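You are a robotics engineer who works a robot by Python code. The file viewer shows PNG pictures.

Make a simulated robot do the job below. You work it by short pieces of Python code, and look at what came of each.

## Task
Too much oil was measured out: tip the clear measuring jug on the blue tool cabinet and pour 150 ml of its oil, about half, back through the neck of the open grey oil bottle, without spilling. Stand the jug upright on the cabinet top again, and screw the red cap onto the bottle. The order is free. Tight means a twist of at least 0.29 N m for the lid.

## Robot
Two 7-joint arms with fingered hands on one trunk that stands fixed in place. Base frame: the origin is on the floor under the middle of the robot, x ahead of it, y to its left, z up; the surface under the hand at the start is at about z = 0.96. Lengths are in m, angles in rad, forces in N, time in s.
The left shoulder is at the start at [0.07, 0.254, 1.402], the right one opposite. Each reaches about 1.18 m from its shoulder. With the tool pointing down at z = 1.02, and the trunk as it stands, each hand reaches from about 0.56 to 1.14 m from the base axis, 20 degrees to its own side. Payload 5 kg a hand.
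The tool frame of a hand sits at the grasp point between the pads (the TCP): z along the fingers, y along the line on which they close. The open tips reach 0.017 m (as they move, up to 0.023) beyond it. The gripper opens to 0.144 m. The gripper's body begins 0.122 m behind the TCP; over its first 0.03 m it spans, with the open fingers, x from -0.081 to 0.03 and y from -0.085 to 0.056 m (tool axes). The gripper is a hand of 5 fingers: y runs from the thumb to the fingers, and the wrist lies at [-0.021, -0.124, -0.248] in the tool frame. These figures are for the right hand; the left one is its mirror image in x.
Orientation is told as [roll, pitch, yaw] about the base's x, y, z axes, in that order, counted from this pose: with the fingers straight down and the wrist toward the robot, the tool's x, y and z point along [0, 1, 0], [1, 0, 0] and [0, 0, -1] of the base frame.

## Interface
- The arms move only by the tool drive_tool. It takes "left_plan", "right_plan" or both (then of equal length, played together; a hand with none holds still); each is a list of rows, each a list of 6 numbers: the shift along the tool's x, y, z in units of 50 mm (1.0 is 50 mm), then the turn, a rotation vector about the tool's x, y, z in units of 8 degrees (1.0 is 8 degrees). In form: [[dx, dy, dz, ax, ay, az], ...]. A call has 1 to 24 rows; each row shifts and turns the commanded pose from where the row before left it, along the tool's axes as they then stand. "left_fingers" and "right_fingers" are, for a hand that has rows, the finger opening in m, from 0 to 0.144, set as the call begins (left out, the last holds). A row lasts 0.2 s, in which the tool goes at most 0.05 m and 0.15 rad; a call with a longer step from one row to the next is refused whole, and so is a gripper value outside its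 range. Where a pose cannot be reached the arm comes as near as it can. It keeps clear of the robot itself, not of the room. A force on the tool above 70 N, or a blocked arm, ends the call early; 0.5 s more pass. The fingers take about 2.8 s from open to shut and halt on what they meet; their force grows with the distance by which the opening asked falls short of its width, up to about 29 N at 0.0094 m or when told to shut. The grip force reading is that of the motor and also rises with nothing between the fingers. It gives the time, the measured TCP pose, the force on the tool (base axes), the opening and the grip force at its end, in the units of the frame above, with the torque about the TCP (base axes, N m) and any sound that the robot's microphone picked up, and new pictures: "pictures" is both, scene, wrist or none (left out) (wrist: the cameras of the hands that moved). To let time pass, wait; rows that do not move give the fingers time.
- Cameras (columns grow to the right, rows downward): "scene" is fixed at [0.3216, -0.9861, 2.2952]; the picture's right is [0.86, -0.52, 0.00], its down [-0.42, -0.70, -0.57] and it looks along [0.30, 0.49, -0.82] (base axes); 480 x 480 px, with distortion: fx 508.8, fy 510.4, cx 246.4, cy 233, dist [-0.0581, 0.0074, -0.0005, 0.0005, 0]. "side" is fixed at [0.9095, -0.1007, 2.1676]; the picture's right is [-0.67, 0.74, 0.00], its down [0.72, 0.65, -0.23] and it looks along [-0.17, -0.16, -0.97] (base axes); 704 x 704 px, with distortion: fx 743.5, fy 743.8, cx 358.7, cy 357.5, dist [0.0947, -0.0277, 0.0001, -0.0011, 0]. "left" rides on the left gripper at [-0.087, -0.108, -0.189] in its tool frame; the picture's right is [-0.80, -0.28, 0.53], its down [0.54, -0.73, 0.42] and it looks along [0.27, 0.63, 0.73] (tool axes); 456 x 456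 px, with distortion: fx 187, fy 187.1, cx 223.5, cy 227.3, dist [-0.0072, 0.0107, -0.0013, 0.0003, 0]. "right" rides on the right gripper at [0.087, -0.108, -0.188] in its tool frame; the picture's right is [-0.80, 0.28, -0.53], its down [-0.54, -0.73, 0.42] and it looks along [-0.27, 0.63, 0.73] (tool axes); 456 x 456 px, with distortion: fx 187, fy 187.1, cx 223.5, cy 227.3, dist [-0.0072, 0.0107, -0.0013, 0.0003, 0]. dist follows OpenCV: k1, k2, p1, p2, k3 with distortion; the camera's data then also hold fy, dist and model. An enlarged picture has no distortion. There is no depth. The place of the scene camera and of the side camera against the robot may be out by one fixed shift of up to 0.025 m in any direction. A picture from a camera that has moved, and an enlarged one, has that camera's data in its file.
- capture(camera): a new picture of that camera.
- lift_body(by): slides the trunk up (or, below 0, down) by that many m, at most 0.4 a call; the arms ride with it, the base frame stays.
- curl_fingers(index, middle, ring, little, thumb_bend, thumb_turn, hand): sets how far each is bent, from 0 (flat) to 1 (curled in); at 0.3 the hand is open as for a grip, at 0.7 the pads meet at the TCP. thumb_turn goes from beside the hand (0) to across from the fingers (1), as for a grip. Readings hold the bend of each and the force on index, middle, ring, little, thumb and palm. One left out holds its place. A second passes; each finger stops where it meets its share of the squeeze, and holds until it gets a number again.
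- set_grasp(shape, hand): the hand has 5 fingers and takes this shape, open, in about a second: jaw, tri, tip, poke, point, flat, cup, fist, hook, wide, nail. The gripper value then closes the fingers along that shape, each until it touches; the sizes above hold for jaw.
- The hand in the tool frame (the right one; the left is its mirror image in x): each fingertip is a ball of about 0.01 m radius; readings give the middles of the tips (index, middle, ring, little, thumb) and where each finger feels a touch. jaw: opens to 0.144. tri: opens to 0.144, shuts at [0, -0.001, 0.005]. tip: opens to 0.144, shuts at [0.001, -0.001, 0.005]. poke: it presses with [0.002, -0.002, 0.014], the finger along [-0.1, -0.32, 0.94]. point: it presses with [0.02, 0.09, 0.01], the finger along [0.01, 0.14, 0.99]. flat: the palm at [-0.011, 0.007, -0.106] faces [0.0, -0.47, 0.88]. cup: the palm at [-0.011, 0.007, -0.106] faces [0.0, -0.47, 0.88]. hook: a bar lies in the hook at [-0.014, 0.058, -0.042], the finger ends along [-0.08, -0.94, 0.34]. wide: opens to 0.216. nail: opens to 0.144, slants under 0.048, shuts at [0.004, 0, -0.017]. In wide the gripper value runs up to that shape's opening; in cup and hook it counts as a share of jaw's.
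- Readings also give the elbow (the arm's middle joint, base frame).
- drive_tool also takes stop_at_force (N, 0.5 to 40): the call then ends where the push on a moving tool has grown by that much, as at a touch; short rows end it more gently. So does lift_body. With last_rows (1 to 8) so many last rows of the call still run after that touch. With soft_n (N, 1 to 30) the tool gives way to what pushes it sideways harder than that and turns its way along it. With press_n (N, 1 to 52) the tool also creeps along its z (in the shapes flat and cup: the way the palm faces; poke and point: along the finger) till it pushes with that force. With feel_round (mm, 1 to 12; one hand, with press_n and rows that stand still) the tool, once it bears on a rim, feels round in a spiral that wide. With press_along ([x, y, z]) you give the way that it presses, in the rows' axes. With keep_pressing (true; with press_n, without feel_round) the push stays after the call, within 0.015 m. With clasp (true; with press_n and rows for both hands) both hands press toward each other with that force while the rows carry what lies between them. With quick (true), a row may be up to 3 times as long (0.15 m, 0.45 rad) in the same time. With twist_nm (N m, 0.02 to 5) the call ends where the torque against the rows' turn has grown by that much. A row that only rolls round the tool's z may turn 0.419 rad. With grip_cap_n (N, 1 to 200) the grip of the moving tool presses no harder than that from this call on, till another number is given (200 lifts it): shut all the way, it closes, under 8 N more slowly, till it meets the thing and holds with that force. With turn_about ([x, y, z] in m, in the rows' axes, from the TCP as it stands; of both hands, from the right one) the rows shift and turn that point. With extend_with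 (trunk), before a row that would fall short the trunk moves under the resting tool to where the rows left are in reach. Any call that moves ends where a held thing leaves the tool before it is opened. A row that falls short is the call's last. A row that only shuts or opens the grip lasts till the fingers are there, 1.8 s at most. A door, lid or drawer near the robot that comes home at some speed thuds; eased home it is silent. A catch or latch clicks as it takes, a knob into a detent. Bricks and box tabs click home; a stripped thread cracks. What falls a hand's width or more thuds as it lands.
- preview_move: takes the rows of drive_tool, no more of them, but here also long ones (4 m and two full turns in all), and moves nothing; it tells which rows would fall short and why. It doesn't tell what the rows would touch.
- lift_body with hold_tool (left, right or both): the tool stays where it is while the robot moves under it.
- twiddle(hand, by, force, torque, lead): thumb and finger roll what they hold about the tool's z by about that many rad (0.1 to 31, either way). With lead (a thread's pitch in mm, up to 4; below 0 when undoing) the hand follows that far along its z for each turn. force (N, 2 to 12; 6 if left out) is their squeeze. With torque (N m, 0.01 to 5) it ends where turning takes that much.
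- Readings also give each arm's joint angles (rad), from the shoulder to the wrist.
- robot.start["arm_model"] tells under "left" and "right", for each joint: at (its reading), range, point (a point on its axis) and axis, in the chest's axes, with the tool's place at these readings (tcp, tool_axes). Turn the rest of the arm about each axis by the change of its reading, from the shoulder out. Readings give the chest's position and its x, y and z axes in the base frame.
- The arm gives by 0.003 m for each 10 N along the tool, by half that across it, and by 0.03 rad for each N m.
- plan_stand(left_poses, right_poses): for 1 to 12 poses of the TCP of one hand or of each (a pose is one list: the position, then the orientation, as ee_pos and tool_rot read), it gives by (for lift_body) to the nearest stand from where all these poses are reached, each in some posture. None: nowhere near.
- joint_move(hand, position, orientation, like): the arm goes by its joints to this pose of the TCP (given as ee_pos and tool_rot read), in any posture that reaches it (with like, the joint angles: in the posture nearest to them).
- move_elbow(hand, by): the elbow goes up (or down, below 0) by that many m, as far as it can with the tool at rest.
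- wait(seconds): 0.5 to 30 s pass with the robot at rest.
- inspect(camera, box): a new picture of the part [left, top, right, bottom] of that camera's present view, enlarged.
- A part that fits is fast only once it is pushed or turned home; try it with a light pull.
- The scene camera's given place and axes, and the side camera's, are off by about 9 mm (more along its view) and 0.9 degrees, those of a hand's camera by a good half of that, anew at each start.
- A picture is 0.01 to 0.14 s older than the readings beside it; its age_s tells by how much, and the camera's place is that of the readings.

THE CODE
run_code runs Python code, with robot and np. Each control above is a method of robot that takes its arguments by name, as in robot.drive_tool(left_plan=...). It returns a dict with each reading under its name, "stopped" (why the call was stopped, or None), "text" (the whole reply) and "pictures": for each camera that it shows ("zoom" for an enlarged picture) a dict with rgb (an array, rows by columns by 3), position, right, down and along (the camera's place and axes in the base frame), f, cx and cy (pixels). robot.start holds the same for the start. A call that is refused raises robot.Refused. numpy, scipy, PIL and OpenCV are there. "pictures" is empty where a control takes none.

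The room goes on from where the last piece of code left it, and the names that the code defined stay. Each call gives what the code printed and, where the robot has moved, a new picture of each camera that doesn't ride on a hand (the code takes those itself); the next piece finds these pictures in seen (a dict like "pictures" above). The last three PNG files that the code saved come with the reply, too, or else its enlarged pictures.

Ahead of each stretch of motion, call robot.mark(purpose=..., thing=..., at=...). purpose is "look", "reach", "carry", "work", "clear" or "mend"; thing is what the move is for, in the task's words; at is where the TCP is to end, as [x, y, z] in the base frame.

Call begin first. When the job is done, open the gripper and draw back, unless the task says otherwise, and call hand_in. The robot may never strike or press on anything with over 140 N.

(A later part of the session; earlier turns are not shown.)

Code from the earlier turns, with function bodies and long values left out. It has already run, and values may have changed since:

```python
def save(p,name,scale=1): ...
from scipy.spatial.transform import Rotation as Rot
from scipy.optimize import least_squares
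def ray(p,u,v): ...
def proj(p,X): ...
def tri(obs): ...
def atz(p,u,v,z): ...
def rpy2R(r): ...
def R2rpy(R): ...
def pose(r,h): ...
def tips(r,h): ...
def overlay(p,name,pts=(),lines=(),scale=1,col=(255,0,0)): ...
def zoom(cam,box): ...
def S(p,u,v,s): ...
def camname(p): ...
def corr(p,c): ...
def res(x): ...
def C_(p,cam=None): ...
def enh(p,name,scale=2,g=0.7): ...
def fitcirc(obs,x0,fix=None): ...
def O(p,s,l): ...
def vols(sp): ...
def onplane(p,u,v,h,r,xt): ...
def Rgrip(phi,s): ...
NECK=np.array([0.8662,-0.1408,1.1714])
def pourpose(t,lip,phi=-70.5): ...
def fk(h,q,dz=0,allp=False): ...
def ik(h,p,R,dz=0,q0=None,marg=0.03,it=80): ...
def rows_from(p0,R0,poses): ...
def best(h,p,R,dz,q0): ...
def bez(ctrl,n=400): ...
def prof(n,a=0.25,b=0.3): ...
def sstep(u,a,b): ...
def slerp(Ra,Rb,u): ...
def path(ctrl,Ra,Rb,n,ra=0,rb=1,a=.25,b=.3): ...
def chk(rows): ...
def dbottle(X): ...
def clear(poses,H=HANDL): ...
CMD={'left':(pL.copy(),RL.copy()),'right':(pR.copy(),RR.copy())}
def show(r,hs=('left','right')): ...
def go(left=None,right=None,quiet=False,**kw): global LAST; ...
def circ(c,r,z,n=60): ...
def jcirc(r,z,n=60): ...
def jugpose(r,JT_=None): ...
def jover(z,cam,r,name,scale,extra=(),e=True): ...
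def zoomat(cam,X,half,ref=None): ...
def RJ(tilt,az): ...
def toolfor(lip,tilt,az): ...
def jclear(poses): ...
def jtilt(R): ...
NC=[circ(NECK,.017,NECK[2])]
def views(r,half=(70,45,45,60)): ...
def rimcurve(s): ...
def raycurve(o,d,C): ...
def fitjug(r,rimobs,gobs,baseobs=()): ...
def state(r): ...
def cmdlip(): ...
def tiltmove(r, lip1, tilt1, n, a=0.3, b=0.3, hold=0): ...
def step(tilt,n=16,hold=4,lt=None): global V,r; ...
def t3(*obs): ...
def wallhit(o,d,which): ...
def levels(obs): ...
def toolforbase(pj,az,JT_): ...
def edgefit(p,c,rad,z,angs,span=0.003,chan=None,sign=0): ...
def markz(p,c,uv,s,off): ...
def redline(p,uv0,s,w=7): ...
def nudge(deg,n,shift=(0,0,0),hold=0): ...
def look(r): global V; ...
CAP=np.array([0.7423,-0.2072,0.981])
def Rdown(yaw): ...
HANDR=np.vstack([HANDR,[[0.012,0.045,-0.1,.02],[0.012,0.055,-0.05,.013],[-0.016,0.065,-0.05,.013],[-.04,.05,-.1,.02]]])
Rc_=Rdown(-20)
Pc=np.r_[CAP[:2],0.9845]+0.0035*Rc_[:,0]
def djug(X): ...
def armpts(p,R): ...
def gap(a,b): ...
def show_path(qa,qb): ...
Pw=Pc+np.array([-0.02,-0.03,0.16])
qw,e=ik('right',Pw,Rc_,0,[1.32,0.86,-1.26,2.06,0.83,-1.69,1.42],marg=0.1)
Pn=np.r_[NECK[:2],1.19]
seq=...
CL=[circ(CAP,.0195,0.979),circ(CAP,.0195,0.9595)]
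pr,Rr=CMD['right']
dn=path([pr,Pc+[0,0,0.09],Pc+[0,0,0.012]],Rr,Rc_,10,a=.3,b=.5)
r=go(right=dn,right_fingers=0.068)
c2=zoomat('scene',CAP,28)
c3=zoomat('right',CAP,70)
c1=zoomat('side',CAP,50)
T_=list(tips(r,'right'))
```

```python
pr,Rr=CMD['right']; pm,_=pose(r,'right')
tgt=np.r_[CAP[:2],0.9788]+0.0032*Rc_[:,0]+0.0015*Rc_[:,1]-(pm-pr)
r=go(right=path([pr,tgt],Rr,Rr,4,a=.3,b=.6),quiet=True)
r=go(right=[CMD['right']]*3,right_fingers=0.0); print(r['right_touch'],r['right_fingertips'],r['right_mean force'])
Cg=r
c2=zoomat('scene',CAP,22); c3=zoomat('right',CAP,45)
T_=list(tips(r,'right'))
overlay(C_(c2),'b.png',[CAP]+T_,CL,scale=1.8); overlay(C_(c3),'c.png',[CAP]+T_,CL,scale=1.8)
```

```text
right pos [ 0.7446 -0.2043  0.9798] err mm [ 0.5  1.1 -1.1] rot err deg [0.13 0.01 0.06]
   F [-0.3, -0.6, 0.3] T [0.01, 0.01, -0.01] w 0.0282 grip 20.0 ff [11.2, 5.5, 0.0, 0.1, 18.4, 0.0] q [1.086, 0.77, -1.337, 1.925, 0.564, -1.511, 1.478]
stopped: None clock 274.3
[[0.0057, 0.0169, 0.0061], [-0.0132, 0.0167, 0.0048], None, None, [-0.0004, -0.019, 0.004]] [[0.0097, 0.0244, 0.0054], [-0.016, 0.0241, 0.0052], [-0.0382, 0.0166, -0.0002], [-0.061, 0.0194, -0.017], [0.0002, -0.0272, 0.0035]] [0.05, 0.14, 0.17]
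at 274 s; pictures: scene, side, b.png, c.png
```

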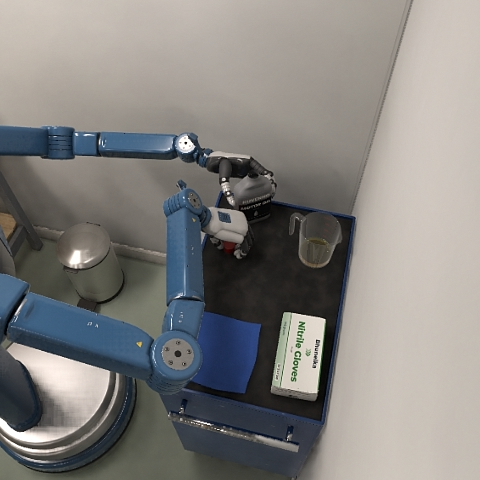

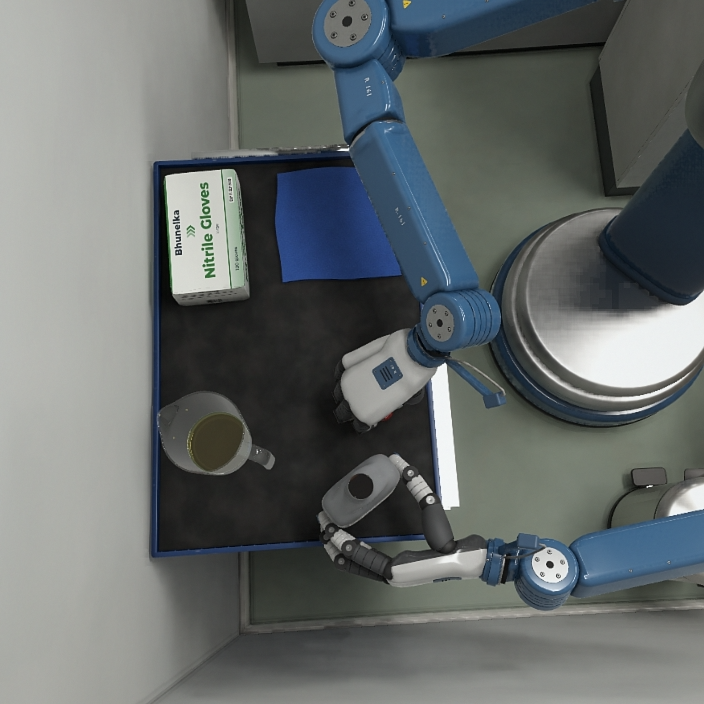

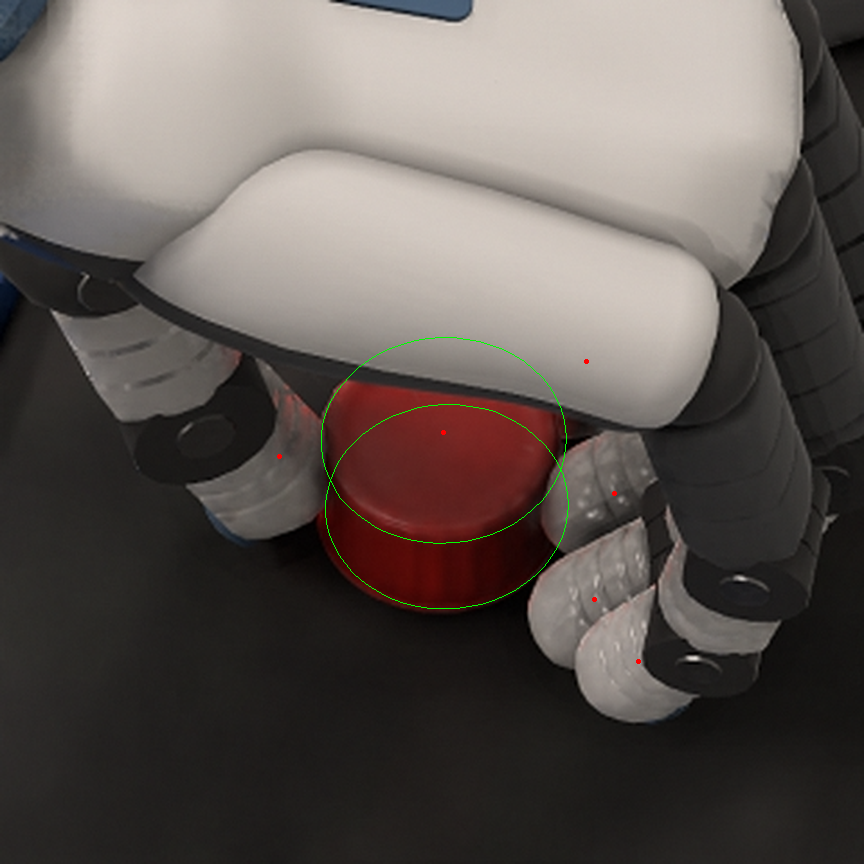

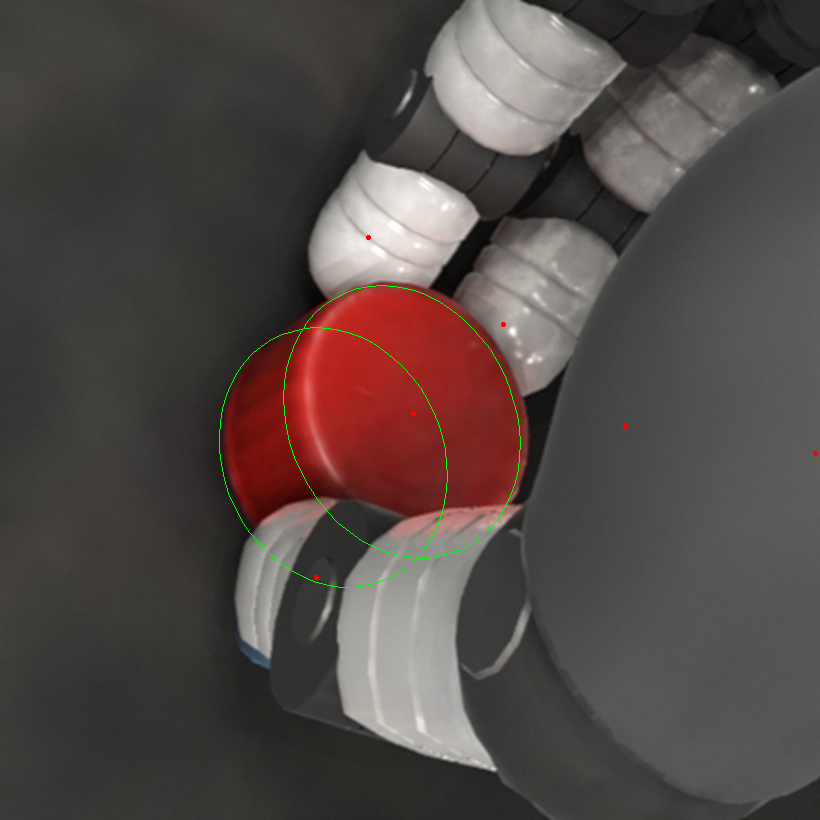

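```python
pm,Rm=pose(Cg,'right'); CT=np.array([-0.004,-0.0008,pm[2]-0.9595])   # cap's bottom centre in the tool frame
print(CT, Rm.T@(np.r_[CAP[:2],0.9595]-pm))
def toolforcap(cb,yaw,ct=None):
    R=Rdown(yaw); return np.array(cb)-R@(CT if ct is None else ct),R
Y0=110
Ph,Rh=toolforcap(np.r_[NECK[:2],1.193],Y0)
pr,Rr=CMD['right']
pts_=path([pr,pr+[0,0,0.24],[0.78,-0.19,1.27],[0.86,-0.145,1.27],Ph+[0,0,0.001]],Rr,Rr,24,a=.15,b=.55)
ys=-20+(Y0+20)*np.r_[np.zeros(3),prof(21,.25,.2)]
car=[(p,Rdown(y)) for (p,_),y in zip(pts_,ys)]
HR2=HANDR.copy(); HR2[:4,1]-=0.02; HR2[4,1]+=0.02; HR2[:5,2]-=0.008; HR2=np.vstack([HR2,[[CT[0],CT[1],0.003,0.025]]])
rows=rows_from(pr,Rr,car); print(chk(rows)); cl=clear(car,HR2); print(cl)
pv=robot.preview_move(right_plan=rows)['text']; print(pv)
assert cl[:-4].min()>0.02 and pv.startswith('every') and chk(rows)[2]<0.15
robot.mark(purpose='carry',thing='red cap',at=[float(x) for x in Ph-[0,0,0.02]])
r=go(right=car); print(r['right_touch'],r['left_touch'])
def capviews(r,hs=(16,45,45)):
    p,R=pose(r,'right'); cb=p+R@CT; print('cap bottom - neck mm',np.round((cb-NECK)*1e3,1))
    L=[cb+circ((0,0),.0195,0)@R.T,cb+circ((0,0),.019,-0.0205)@R.T]+NC
    W={k:zoomat(k,0.5*(cb+NECK)+[0,0,.004],h) for k,h in zip(('scene','left','right'),hs)}
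    for (k,z),n_ in zip(W.items(),'abc'): overlay(C_(z),n_+'.png',[],L,scale=2)
    return W
W=capviews(r,(22,40,50))
```

```text
[-0.004  -0.0008  0.0203] [-0.0036 -0.0012  0.0203]
(24, np.float64(0.0237), np.float64(0.139))
[0.029 0.029 0.029 0.028 0.033 0.029 0.03  0.029 0.027 0.036 0.042 0.052 0.058 0.06  0.059 0.054 0.049 0.043 0.036 0.029 0.023 0.018 0.016 0.015]
every row is in reach
right fingertips at the last pose, as now bent (base frame): [[0.846, -0.122, 1.208], [0.869, -0.113, 1.209], [0.893, -0.112, 1.214], [0.913, -0.102, 1.231], [0.871, -0.167, 1.21]]
right pos [ 0.8626 -0.141   1.2137] err mm [ 0.4  0.4 -0.6] rot err deg [ 0.06 -0.16  0.01]
   F [0.3, 0.3, -0.3] T [-0.02, -0.04, 0.01] w 0.0268 grip 28.5 ff [17.3, 9.6, 0.1, 0.0, 25.2, 0.0] q [1.461, 0.367, -1.08, 0.866, 1.841, -1.733, -1.356]
stopped: None clock 280.4
[[0.0047, 0.0171, 0.0062], [-0.0119, 0.0168, 0.0048], None, None, [0.0001, -0.0184, 0.0039]] [[-0.0081, 0.061, 0.0026], [0.0154, 0.0608, 0.0059], [0.0389, 0.0608, 0.001], None, [-0.0003, -0.0557, 0.0028]]
cap bottom - neck mm [ 0.5  0.4 22. ]
at 280 s; pictures: scene, side, a.png, b.png, c.png
```

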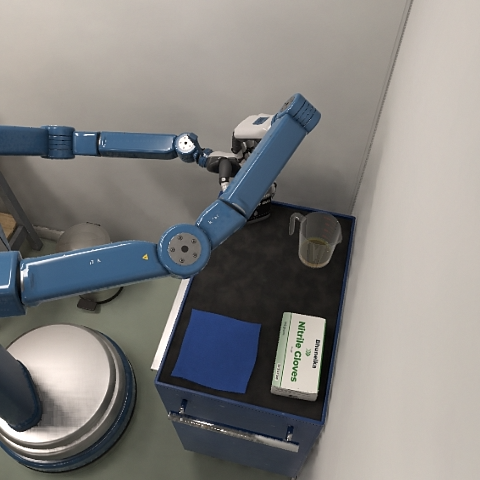

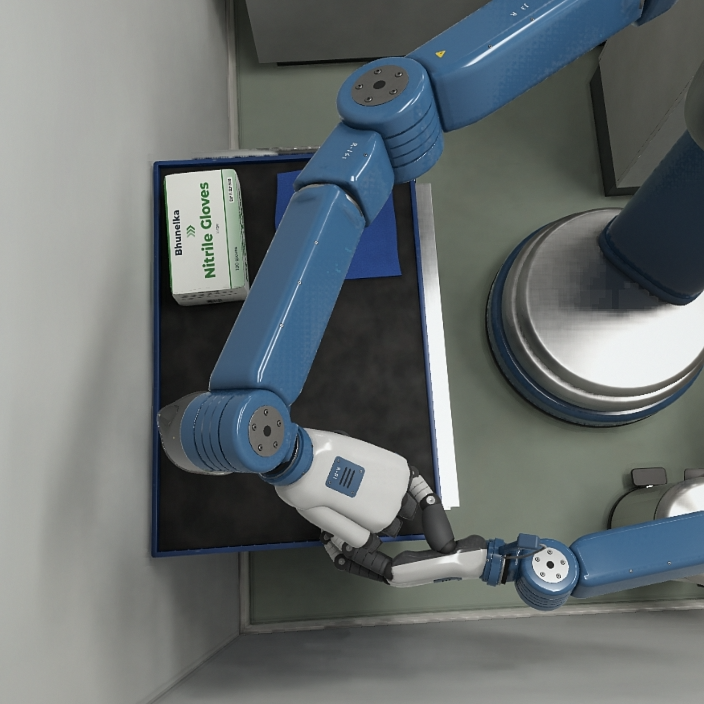

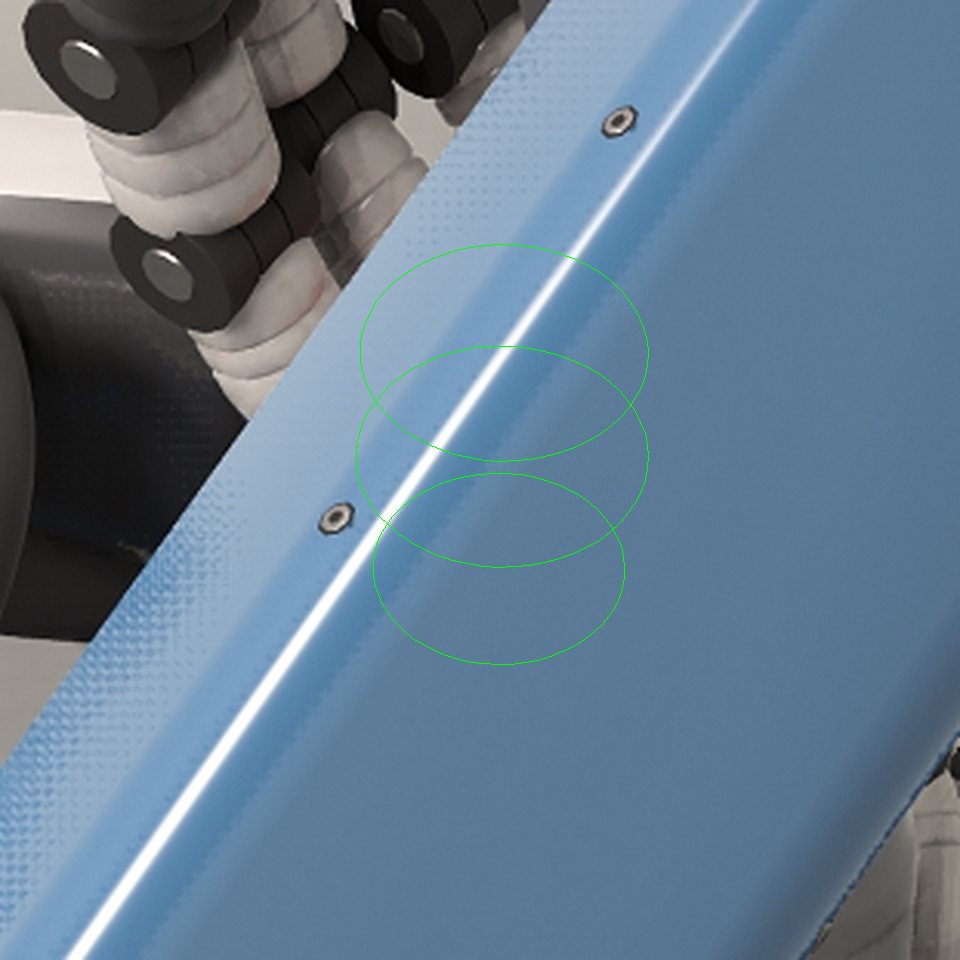

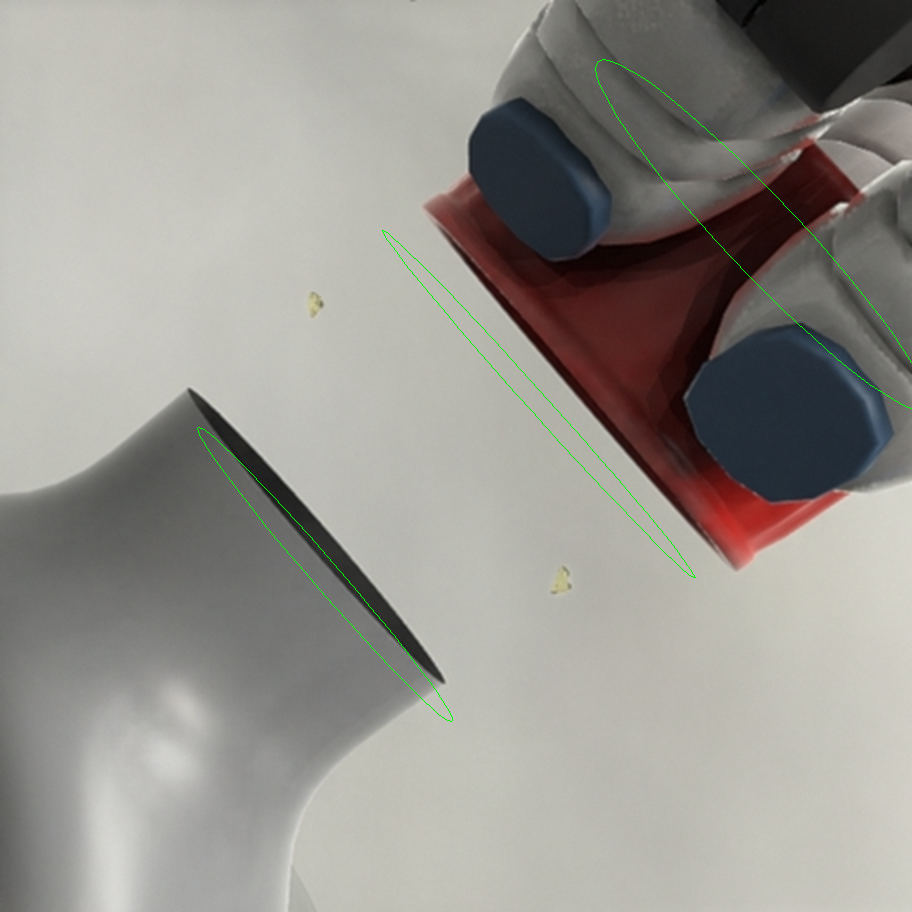

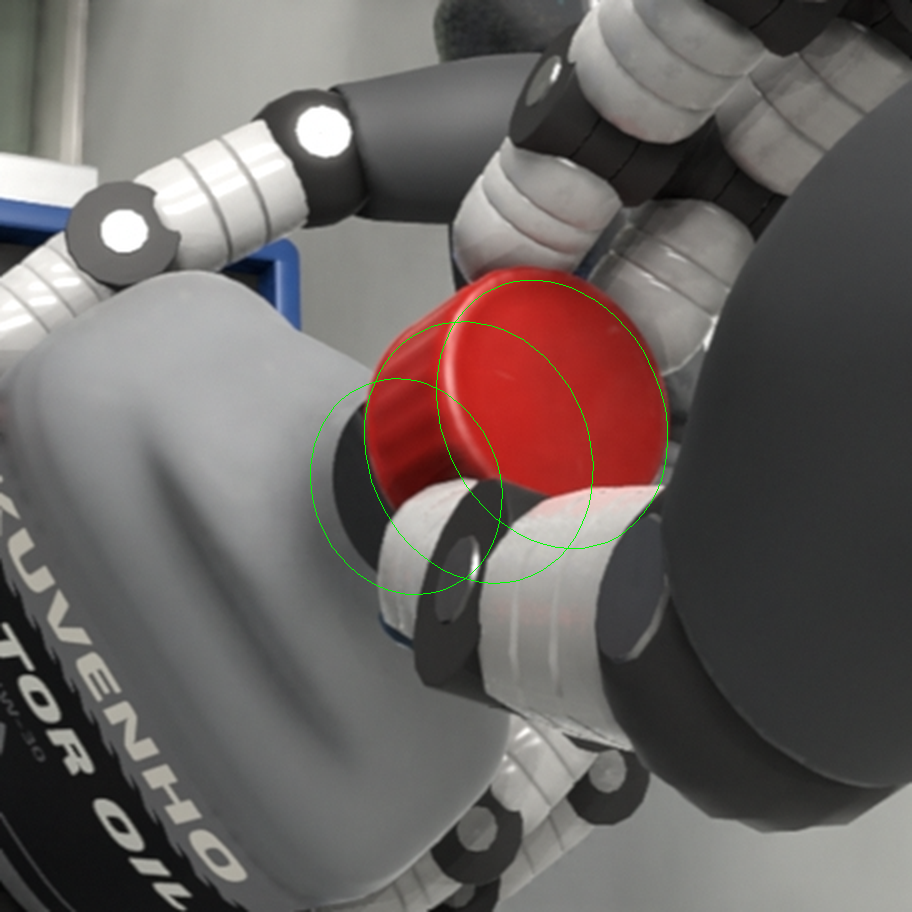

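```python
show(r,['left'])
def fit3(obs,rad,x0,ends=None):
    rs=[ray(C_(p),u,v) for p,u,v in obs]; es=[ray(C_(p),u,v) for p,u,v in ends] if ends else None
    def f(x):
        C=circ(x[:2],rad,x[2],721); out=[raycurve(o,d,C) for o,d in rs]
        if es:
            dm=es[0][1]+es[1][1]; dm/=np.linalg.norm(dm); out+=list(3*np.cross(x-es[0][0],dm))
        return out
    s=least_squares(f,x0,x_scale=.001); return s.x,np.std(s.fun)
nk,e1=fit3(O(W['right'],2,[(333,478),(337,440),(347,418),(362,404),(338,515),(355,547),(378,570)]),.017,NECK,O(W['left'],2,[(188,388),(445,683)]))
p,R=pose(r,'right'); cb0=p+R@CT
cb,e2=fit3(O(W['right'],2,[(365,430),(372,385),(390,352),(372,470),(392,508)]),.0198,cb0,O(W['left'],2,[(424,208),(738,570)]))
print('neck',(nk-NECK)*1e3,e1,'cap',(cb-NECK)*1e3,e2,'cap-neck',(cb-nk)*1e3)
for ends,c in ((O(W['left'],2,[(188,388),(445,683)]),nk),(O(W['left'],2,[(424,208),(738,570)]),cb)):
    (o,d1),(o,d2)=[ray(C_(p_),u,v) for p_,u,v in ends]; D=np.linalg.norm(c-o); a=np.arccos(d1@d2); v=(d2-d1)/np.linalg.norm(d2-d1)
    print('radius',D*np.sin(a/2),'dir',v,'lean deg',np.degrees(np.arcsin(v[2])))
q=zoom('side',[290,420,470,600]); overlay(C_(q),'a.png',[],NC,scale=1.3)
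q=zoom('scene',[215,150,305,240]); overlay(C_(q),'b.png',[],NC,scale=1.5)
save(robot.capture(camera='left')['pictures']['left'],'c.png',2)
```

```text
left pos [ 0.8675 -0.1361  1.0659] err mm [ 0.7  0.8 -4.8] rot err deg [-0.2  -0.26  0.02]
   F [0.6, -0.1, 0.5] T [0.02, -0.07, 0.0] w 0.108 grip 29.2 ff [16.7, 8.4, 4.2, 0.1, 29.4, 0.0] q [0.806, 0.304, -0.899, 1.213, 1.967, -0.471, 0.236]
stopped: None clock 280.4
neck [2.5435 1.9384 1.5654] 0.00020591158836959372 cap [-0.4874 -0.093  25.3124] 0.0001602178978784933 cap-neck [-3.0309 -2.0314 23.747 ]
radius 0.017117809315255462 dir [-0.9158 -0.4016  0.0008] lean deg 0.045575157073041224
radius 0.019870013862712366 dir [-0.9222 -0.386  -0.0226] lean deg -1.2955943722063636
at 280 s; pictures: a.png, b.png, c.png
```

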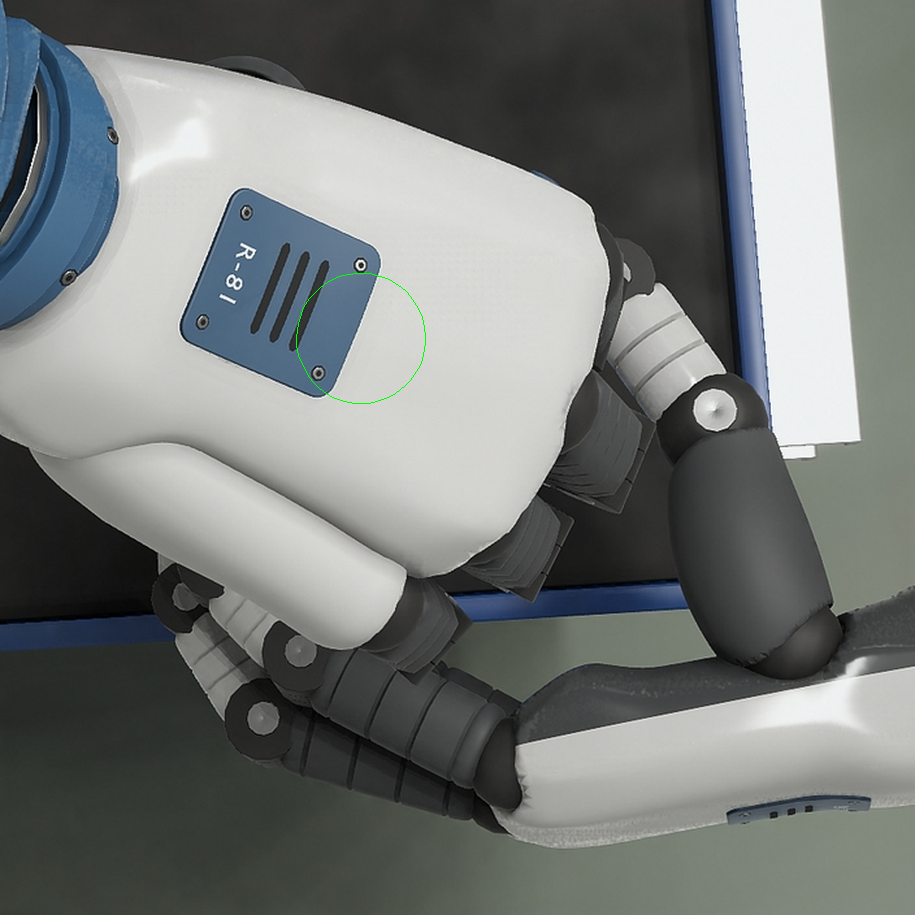

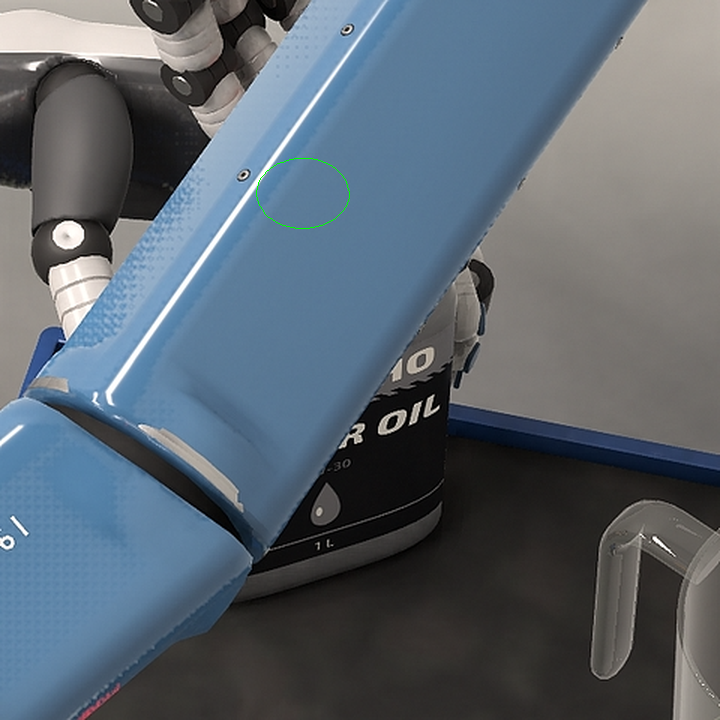

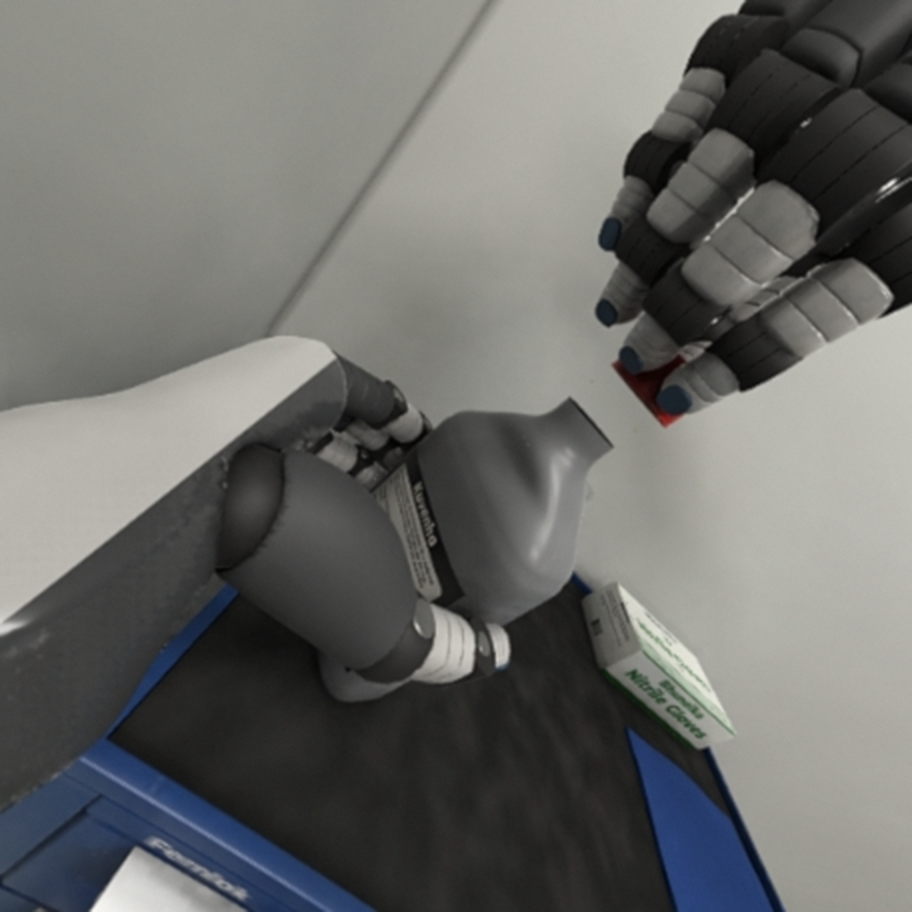

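```python
p,R=pose(r,'right'); pr,Rr=CMD['right']
ncap=np.array([-0.0208,-0.0087,1.0]); ncap/=np.linalg.norm(ncap)
dR=Rot.from_rotvec(np.cross(ncap,[0,0,1])).as_matrix()
CT=R.T@(cb-(nk-NECK)*[0,0,1]-p); CT[:2]=[-0.004,-0.0008]; print(CT)
def aboutcap(dR,shift,n,a=.3,b=.5):
    pr,Rr=CMD['right']; c=pr+Rr@CT; rv=Rot.from_matrix(dR).as_rotvec(); out=[]
    for u in prof(n,a,b):
        Ru=Rot.from_rotvec(rv*u).as_matrix()@Rr; out.append((c+u*np.array(shift)-Ru@CT,Ru))
    return out
r=go(right=aboutcap(dR,[0.003,0.002,-0.0105],5))
W=capviews(r,(22,40,50))
```

```text
[-0.004  -0.0008  0.0186]
right pos [ 0.8653 -0.1392  1.2036] err mm [-0.3  0.1 -0.3] rot err deg [-0.06  0.19 -0.16]
   F [-0.1, -0.1, -0.1] T [0.02, 0.01, -0.02] w 0.0268 grip 28.8 ff [16.8, 9.7, 0.0, 0.1, 24.9, 0.0] q [1.463, 0.337, -1.087, 0.805, 1.834, -1.751, -1.375]
stopped: None clock 281.6
cap bottom - neck mm [ 2.7  2.  13.5]
at 282 s; pictures: scene, side, a.png, b.png, c.png
```

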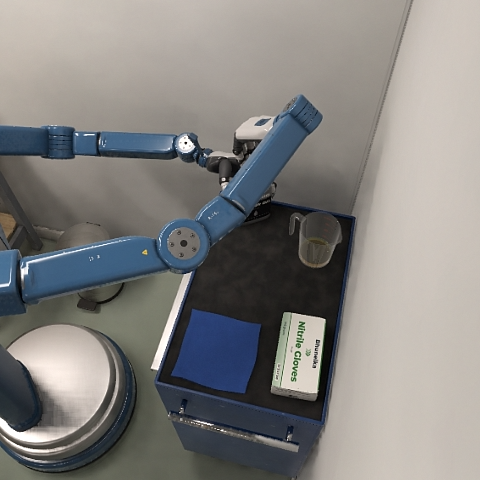

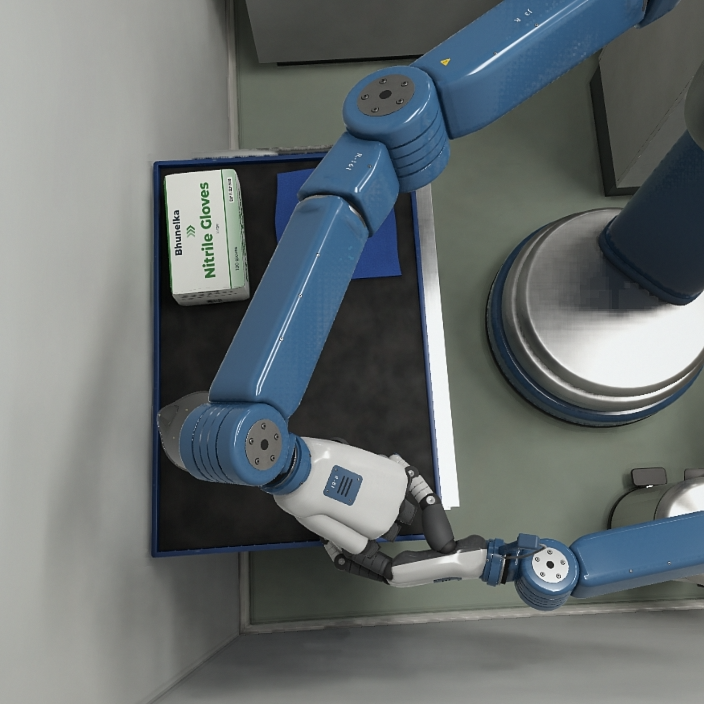

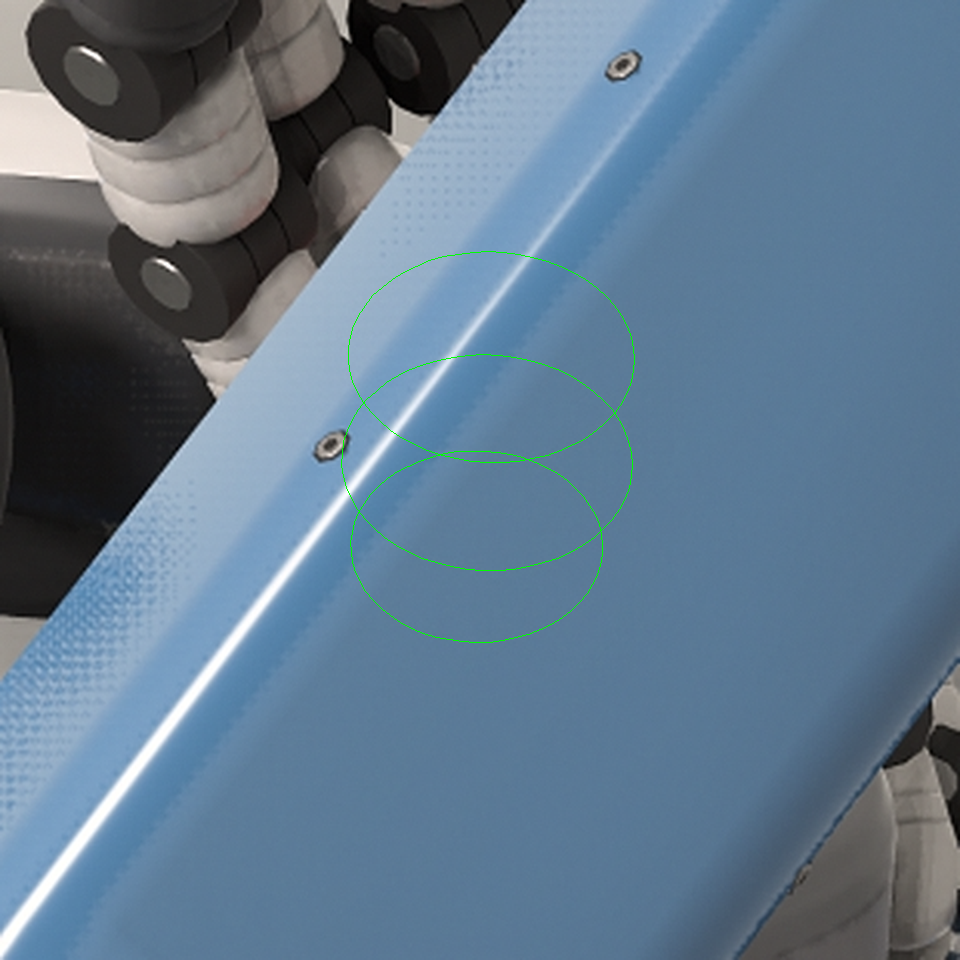

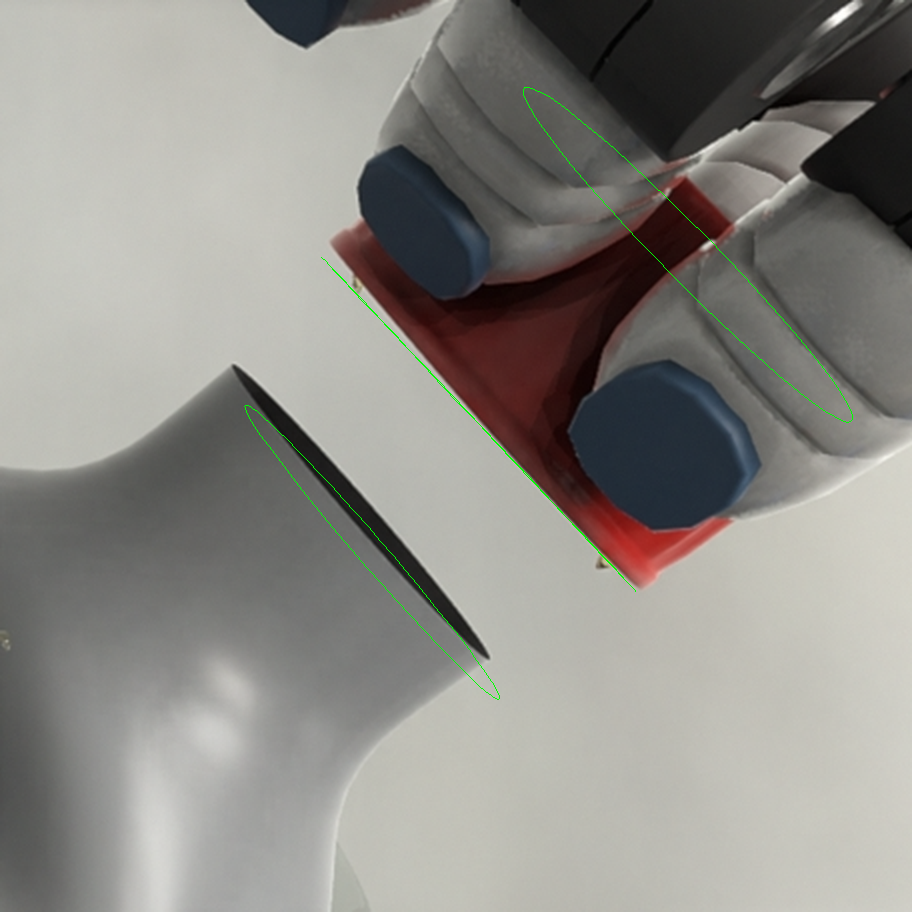

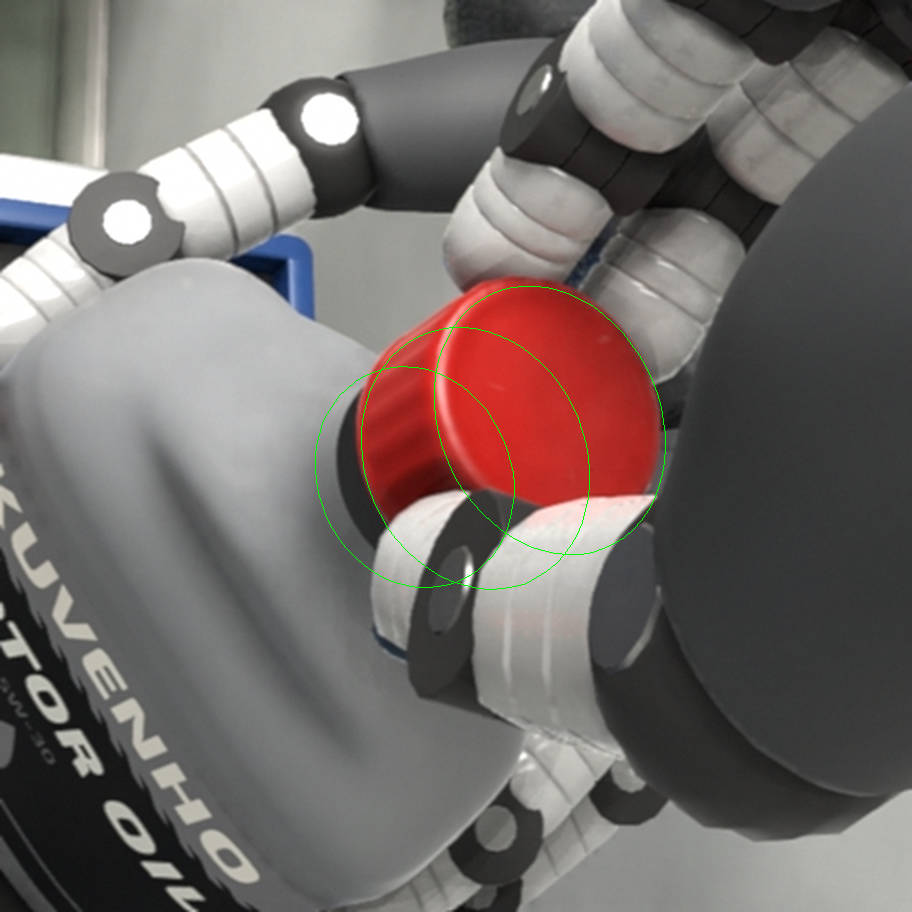

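```python
nk,e1=fit3(O(W['right'],2,[(336,462),(340,425),(349,402),(361,388),(342,497),(357,527),(374,548)]),.017,NECK,O(W['left'],2,[(233,364),(490,659)]))
p,R=pose(r,'right')
cb,e2=fit3(O(W['right'],2,[(356,435),(362,395),(380,362),(364,480),(385,520)]),.0198,p+R@CT,O(W['left'],2,[(329,244),(642,590)]))
off=cb-nk; print('cap-neck',off*1e3,e1,e2)
sh=np.clip(-off*[1,1,0],-.0015,.0015)
pr,Rr=CMD['right']
mv=[(pr+sh*min(1,i/2)-[0,0,max(0,i-1)*0.002],Rr) for i in range(1,13)]
r=go(right=mv,stop_at_force=4.0); show(r,['left']); print(r['right_touch'])
W=capviews(r,(22,40,50)); 
import os; os.remove('a.png')
```

```text
cap-neck [ 0.3822 -0.3674 12.7969] 0.00047638024218724323 0.0003297798226948922
right pos [ 0.8662 -0.1411  1.187 ] err mm [0. 0. 0.] rot err deg [0. 0. 0.]
   F [-0.1, 0.8, 1.3] T [0.14, 0.03, 0.01] w 0.027 grip 29.0 ff [17.1, 10.1, 0.1, 0.0, 25.0, 0.0] q [1.44, 0.34, -1.082, 0.812, 1.824, -1.738, -1.384]
stopped: stopped in row 12 (right hand): the force on the tool changed by as much as was asked; the commanded pose now lies on the row's line, as far along as the tool got clock 284.6
left pos [ 0.8674 -0.1364  1.0658] err mm [ 0.6  0.5 -4.9] rot err deg [-0.22 -0.37  0.02]
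   F [0.2, -1.0, -0.6] T [0.01, -0.09, -0.02] w 0.108 grip 29.1 ff [17.0, 8.5, 4.2, 0.0, 29.3, 0.0] q [0.806, 0.304, -0.897, 1.213, 1.965, -0.471, 0.236]
stopped: stopped in row 12 (right hand): the force on the tool changed by as much as was asked; the commanded pose now lies on the row's line, as far along as the tool got clock 284.6
[[0.0048, 0.0175, 0.0061], [-0.013, 0.0168, 0.0058], None, None, [-0.0009, -0.0197, 0.0033]]
cap bottom - neck mm [ 3.6  0.2 -3.1]
at 285 s; pictures: scene, side, b.png, c.png
```

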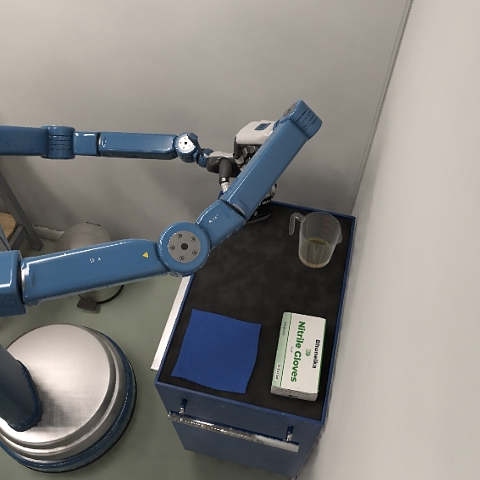

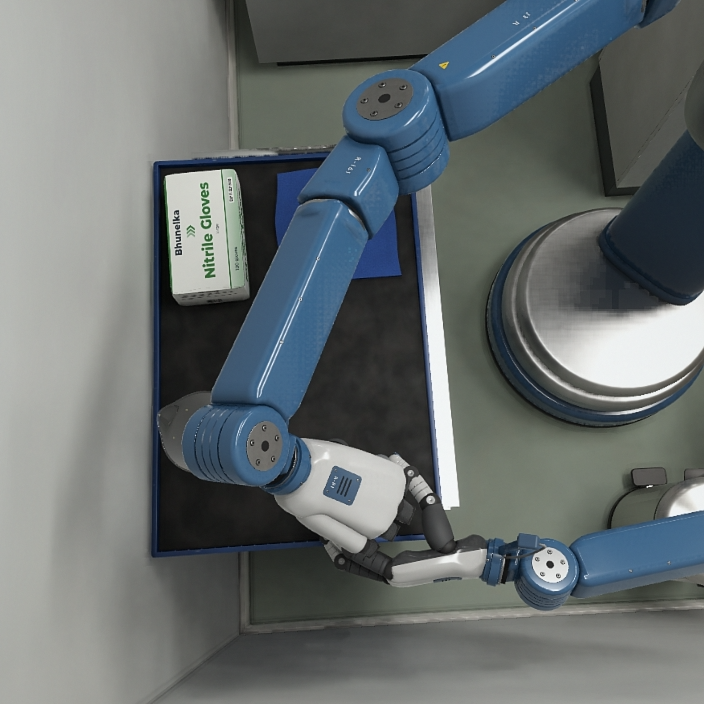

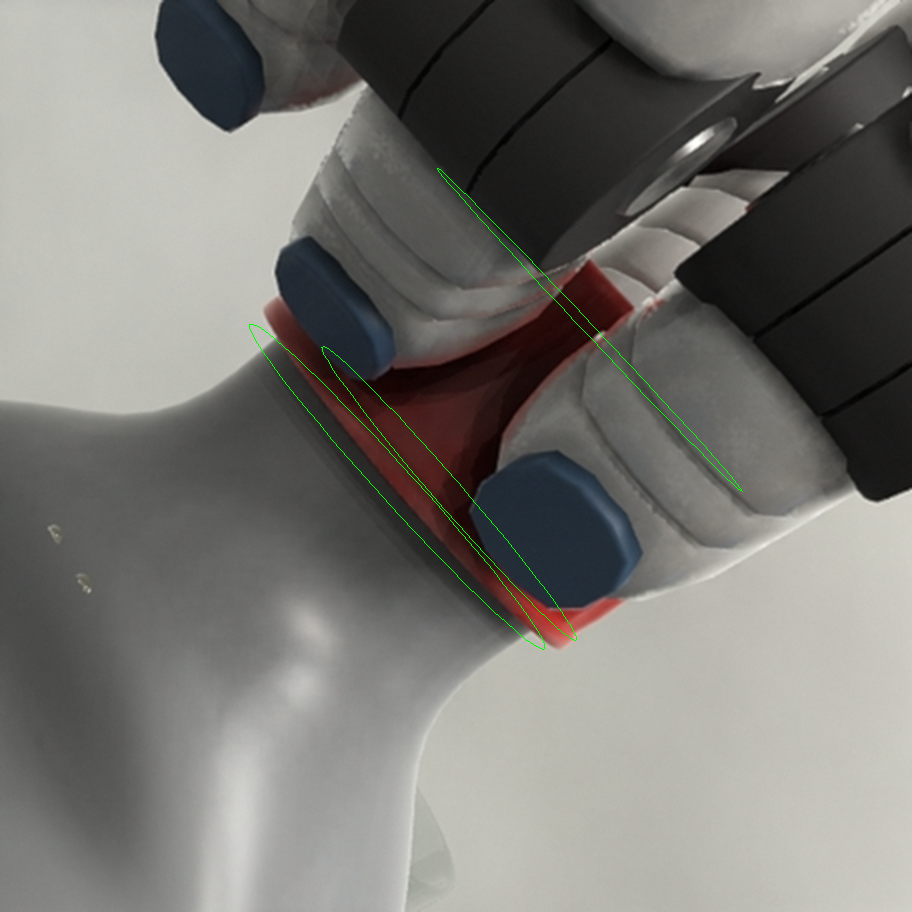

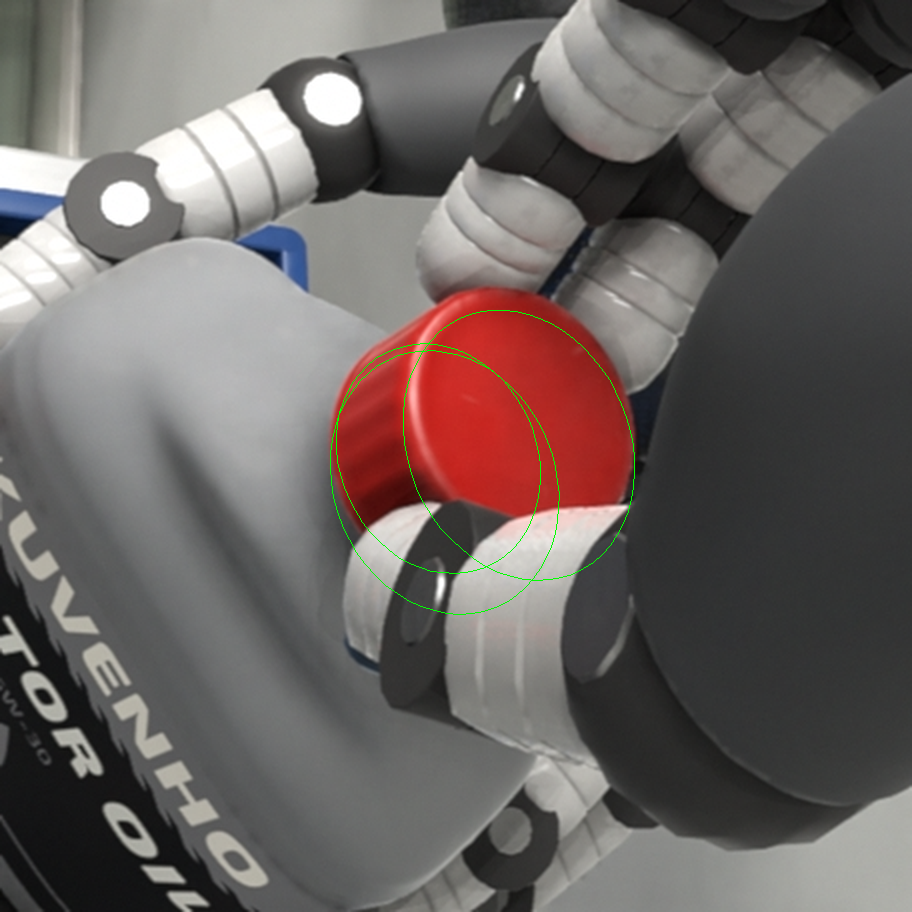

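```python
def capturn(deg,n,a=.12,b=.12,pitch=0.0):
    pr,Rr=CMD['right']; c=pr+Rr@CT; out=[]
    for u in prof(n,a,b):
        Ru=Rot.from_euler('z',-deg*u,degrees=True).as_matrix()@Rr; out.append((c-[0,0,pitch*deg*u/360]-Ru@CT,Ru))
    return out
def yawof(r): return np.degrees(r['right_tool_rot'][2])
robot.mark(purpose='work',thing='screw the red cap onto the oil bottle',at=[float(x) for x in CMD['right'][0]])
mv=capturn(178,24,.08,.08,pitch=0.003); rows=rows_from(*CMD['right'],mv); print(chk(rows),robot.preview_move(right_plan=rows)['text'][:60])
z_a=pose(r,'right')[0][2]
r=go(right=mv,press_n=4,twist_nm=0.22); show(r,['left']); print(yawof(r),(pose(r,'right')[0][2]-z_a)*1e3,r['right_touch']); print(r['text'][-700:])
W=capviews(r,(22,40,50))
```

```text
(24, np.float64(0.0005), np.float64(0.141)) every row is in reach
right fingertips at the last pose, as 
right pos [ 0.8729 -0.1381  1.1843] err mm [-0.5  1.9 -1.2] rot err deg [ 0.02 -0.36  0.16]
   F [-1.0, -0.7, 3.7] T [-0.04, 0.01, 0.0] w 0.0267 grip 28.5 ff [18.1, 11.0, 0.0, 0.0, 27.2, 0.1] q [1.473, 0.316, -1.326, 1.319, 0.803, -2.046, 1.97]
stopped: None clock 289.7
left pos [ 0.8673 -0.1356  1.0659] err mm [ 0.5  1.3 -4.8] rot err deg [-0.2  -0.26 -0.04]
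   F [-0.1, -0.1, 0.0] T [0.07, -0.08, -0.01] w 0.108 grip 28.7 ff [17.0, 8.4, 4.3, 0.1, 28.9, 0.0] q [0.806, 0.302, -0.895, 1.21, 1.967, -0.475, 0.232]
stopped: None clock 289.7
-68.01009028202873 -2.7000000000001467 [[0.0049, 0.0156, 0.0047], [-0.0126, 0.0151, 0.0054], None, None, [-0.0014, -0.0216, 0.0037]]
aw
right_bend: [0.64, 0.63, 0.66, 0.66, 0.61, 1.0]
right_finger forces: [18.1, 11.0, 0.0, 0.0, 27.2, 0.1]
right_fingertips: [[0.0078, 0.0219, 0.0054], [-0.0167, 0.023, 0.0052], [-0.0382, 0.0166, -0.0002], [-0.061, 0.0194, -0.017], [-0.0009, -0.0276, 0.0039]]
right_touch: [[0.0049, 0.0156, 0.0047], [-0.0126, 0.0151, 0.0054], -, -, [-0.0014, -0.0216, 0.0037]]
right_joint angles: [1.473, 0.316, -1.326, 1.319, 0.803, -2.046, 1.97]
right_elbow: [0.5229, -0.3657, 1.3625]
right joints allow a turn about the tool's z of: [1.047, -3.491]
trunk travel left (down, up): [-0.498, 0.442]
chest position: [0.0079, -0.0003, 1.3996]
chest axes: [[1.0, 0.0, -0.0066], [0.0, 1.0, -0.0001], [0.0066, 0.0001, 1.0]]
cap bottom - neck mm [ 3.2  2.1 -5.8]
at 290 s; pictures: scene, side, a.png, b.png, c.png
```

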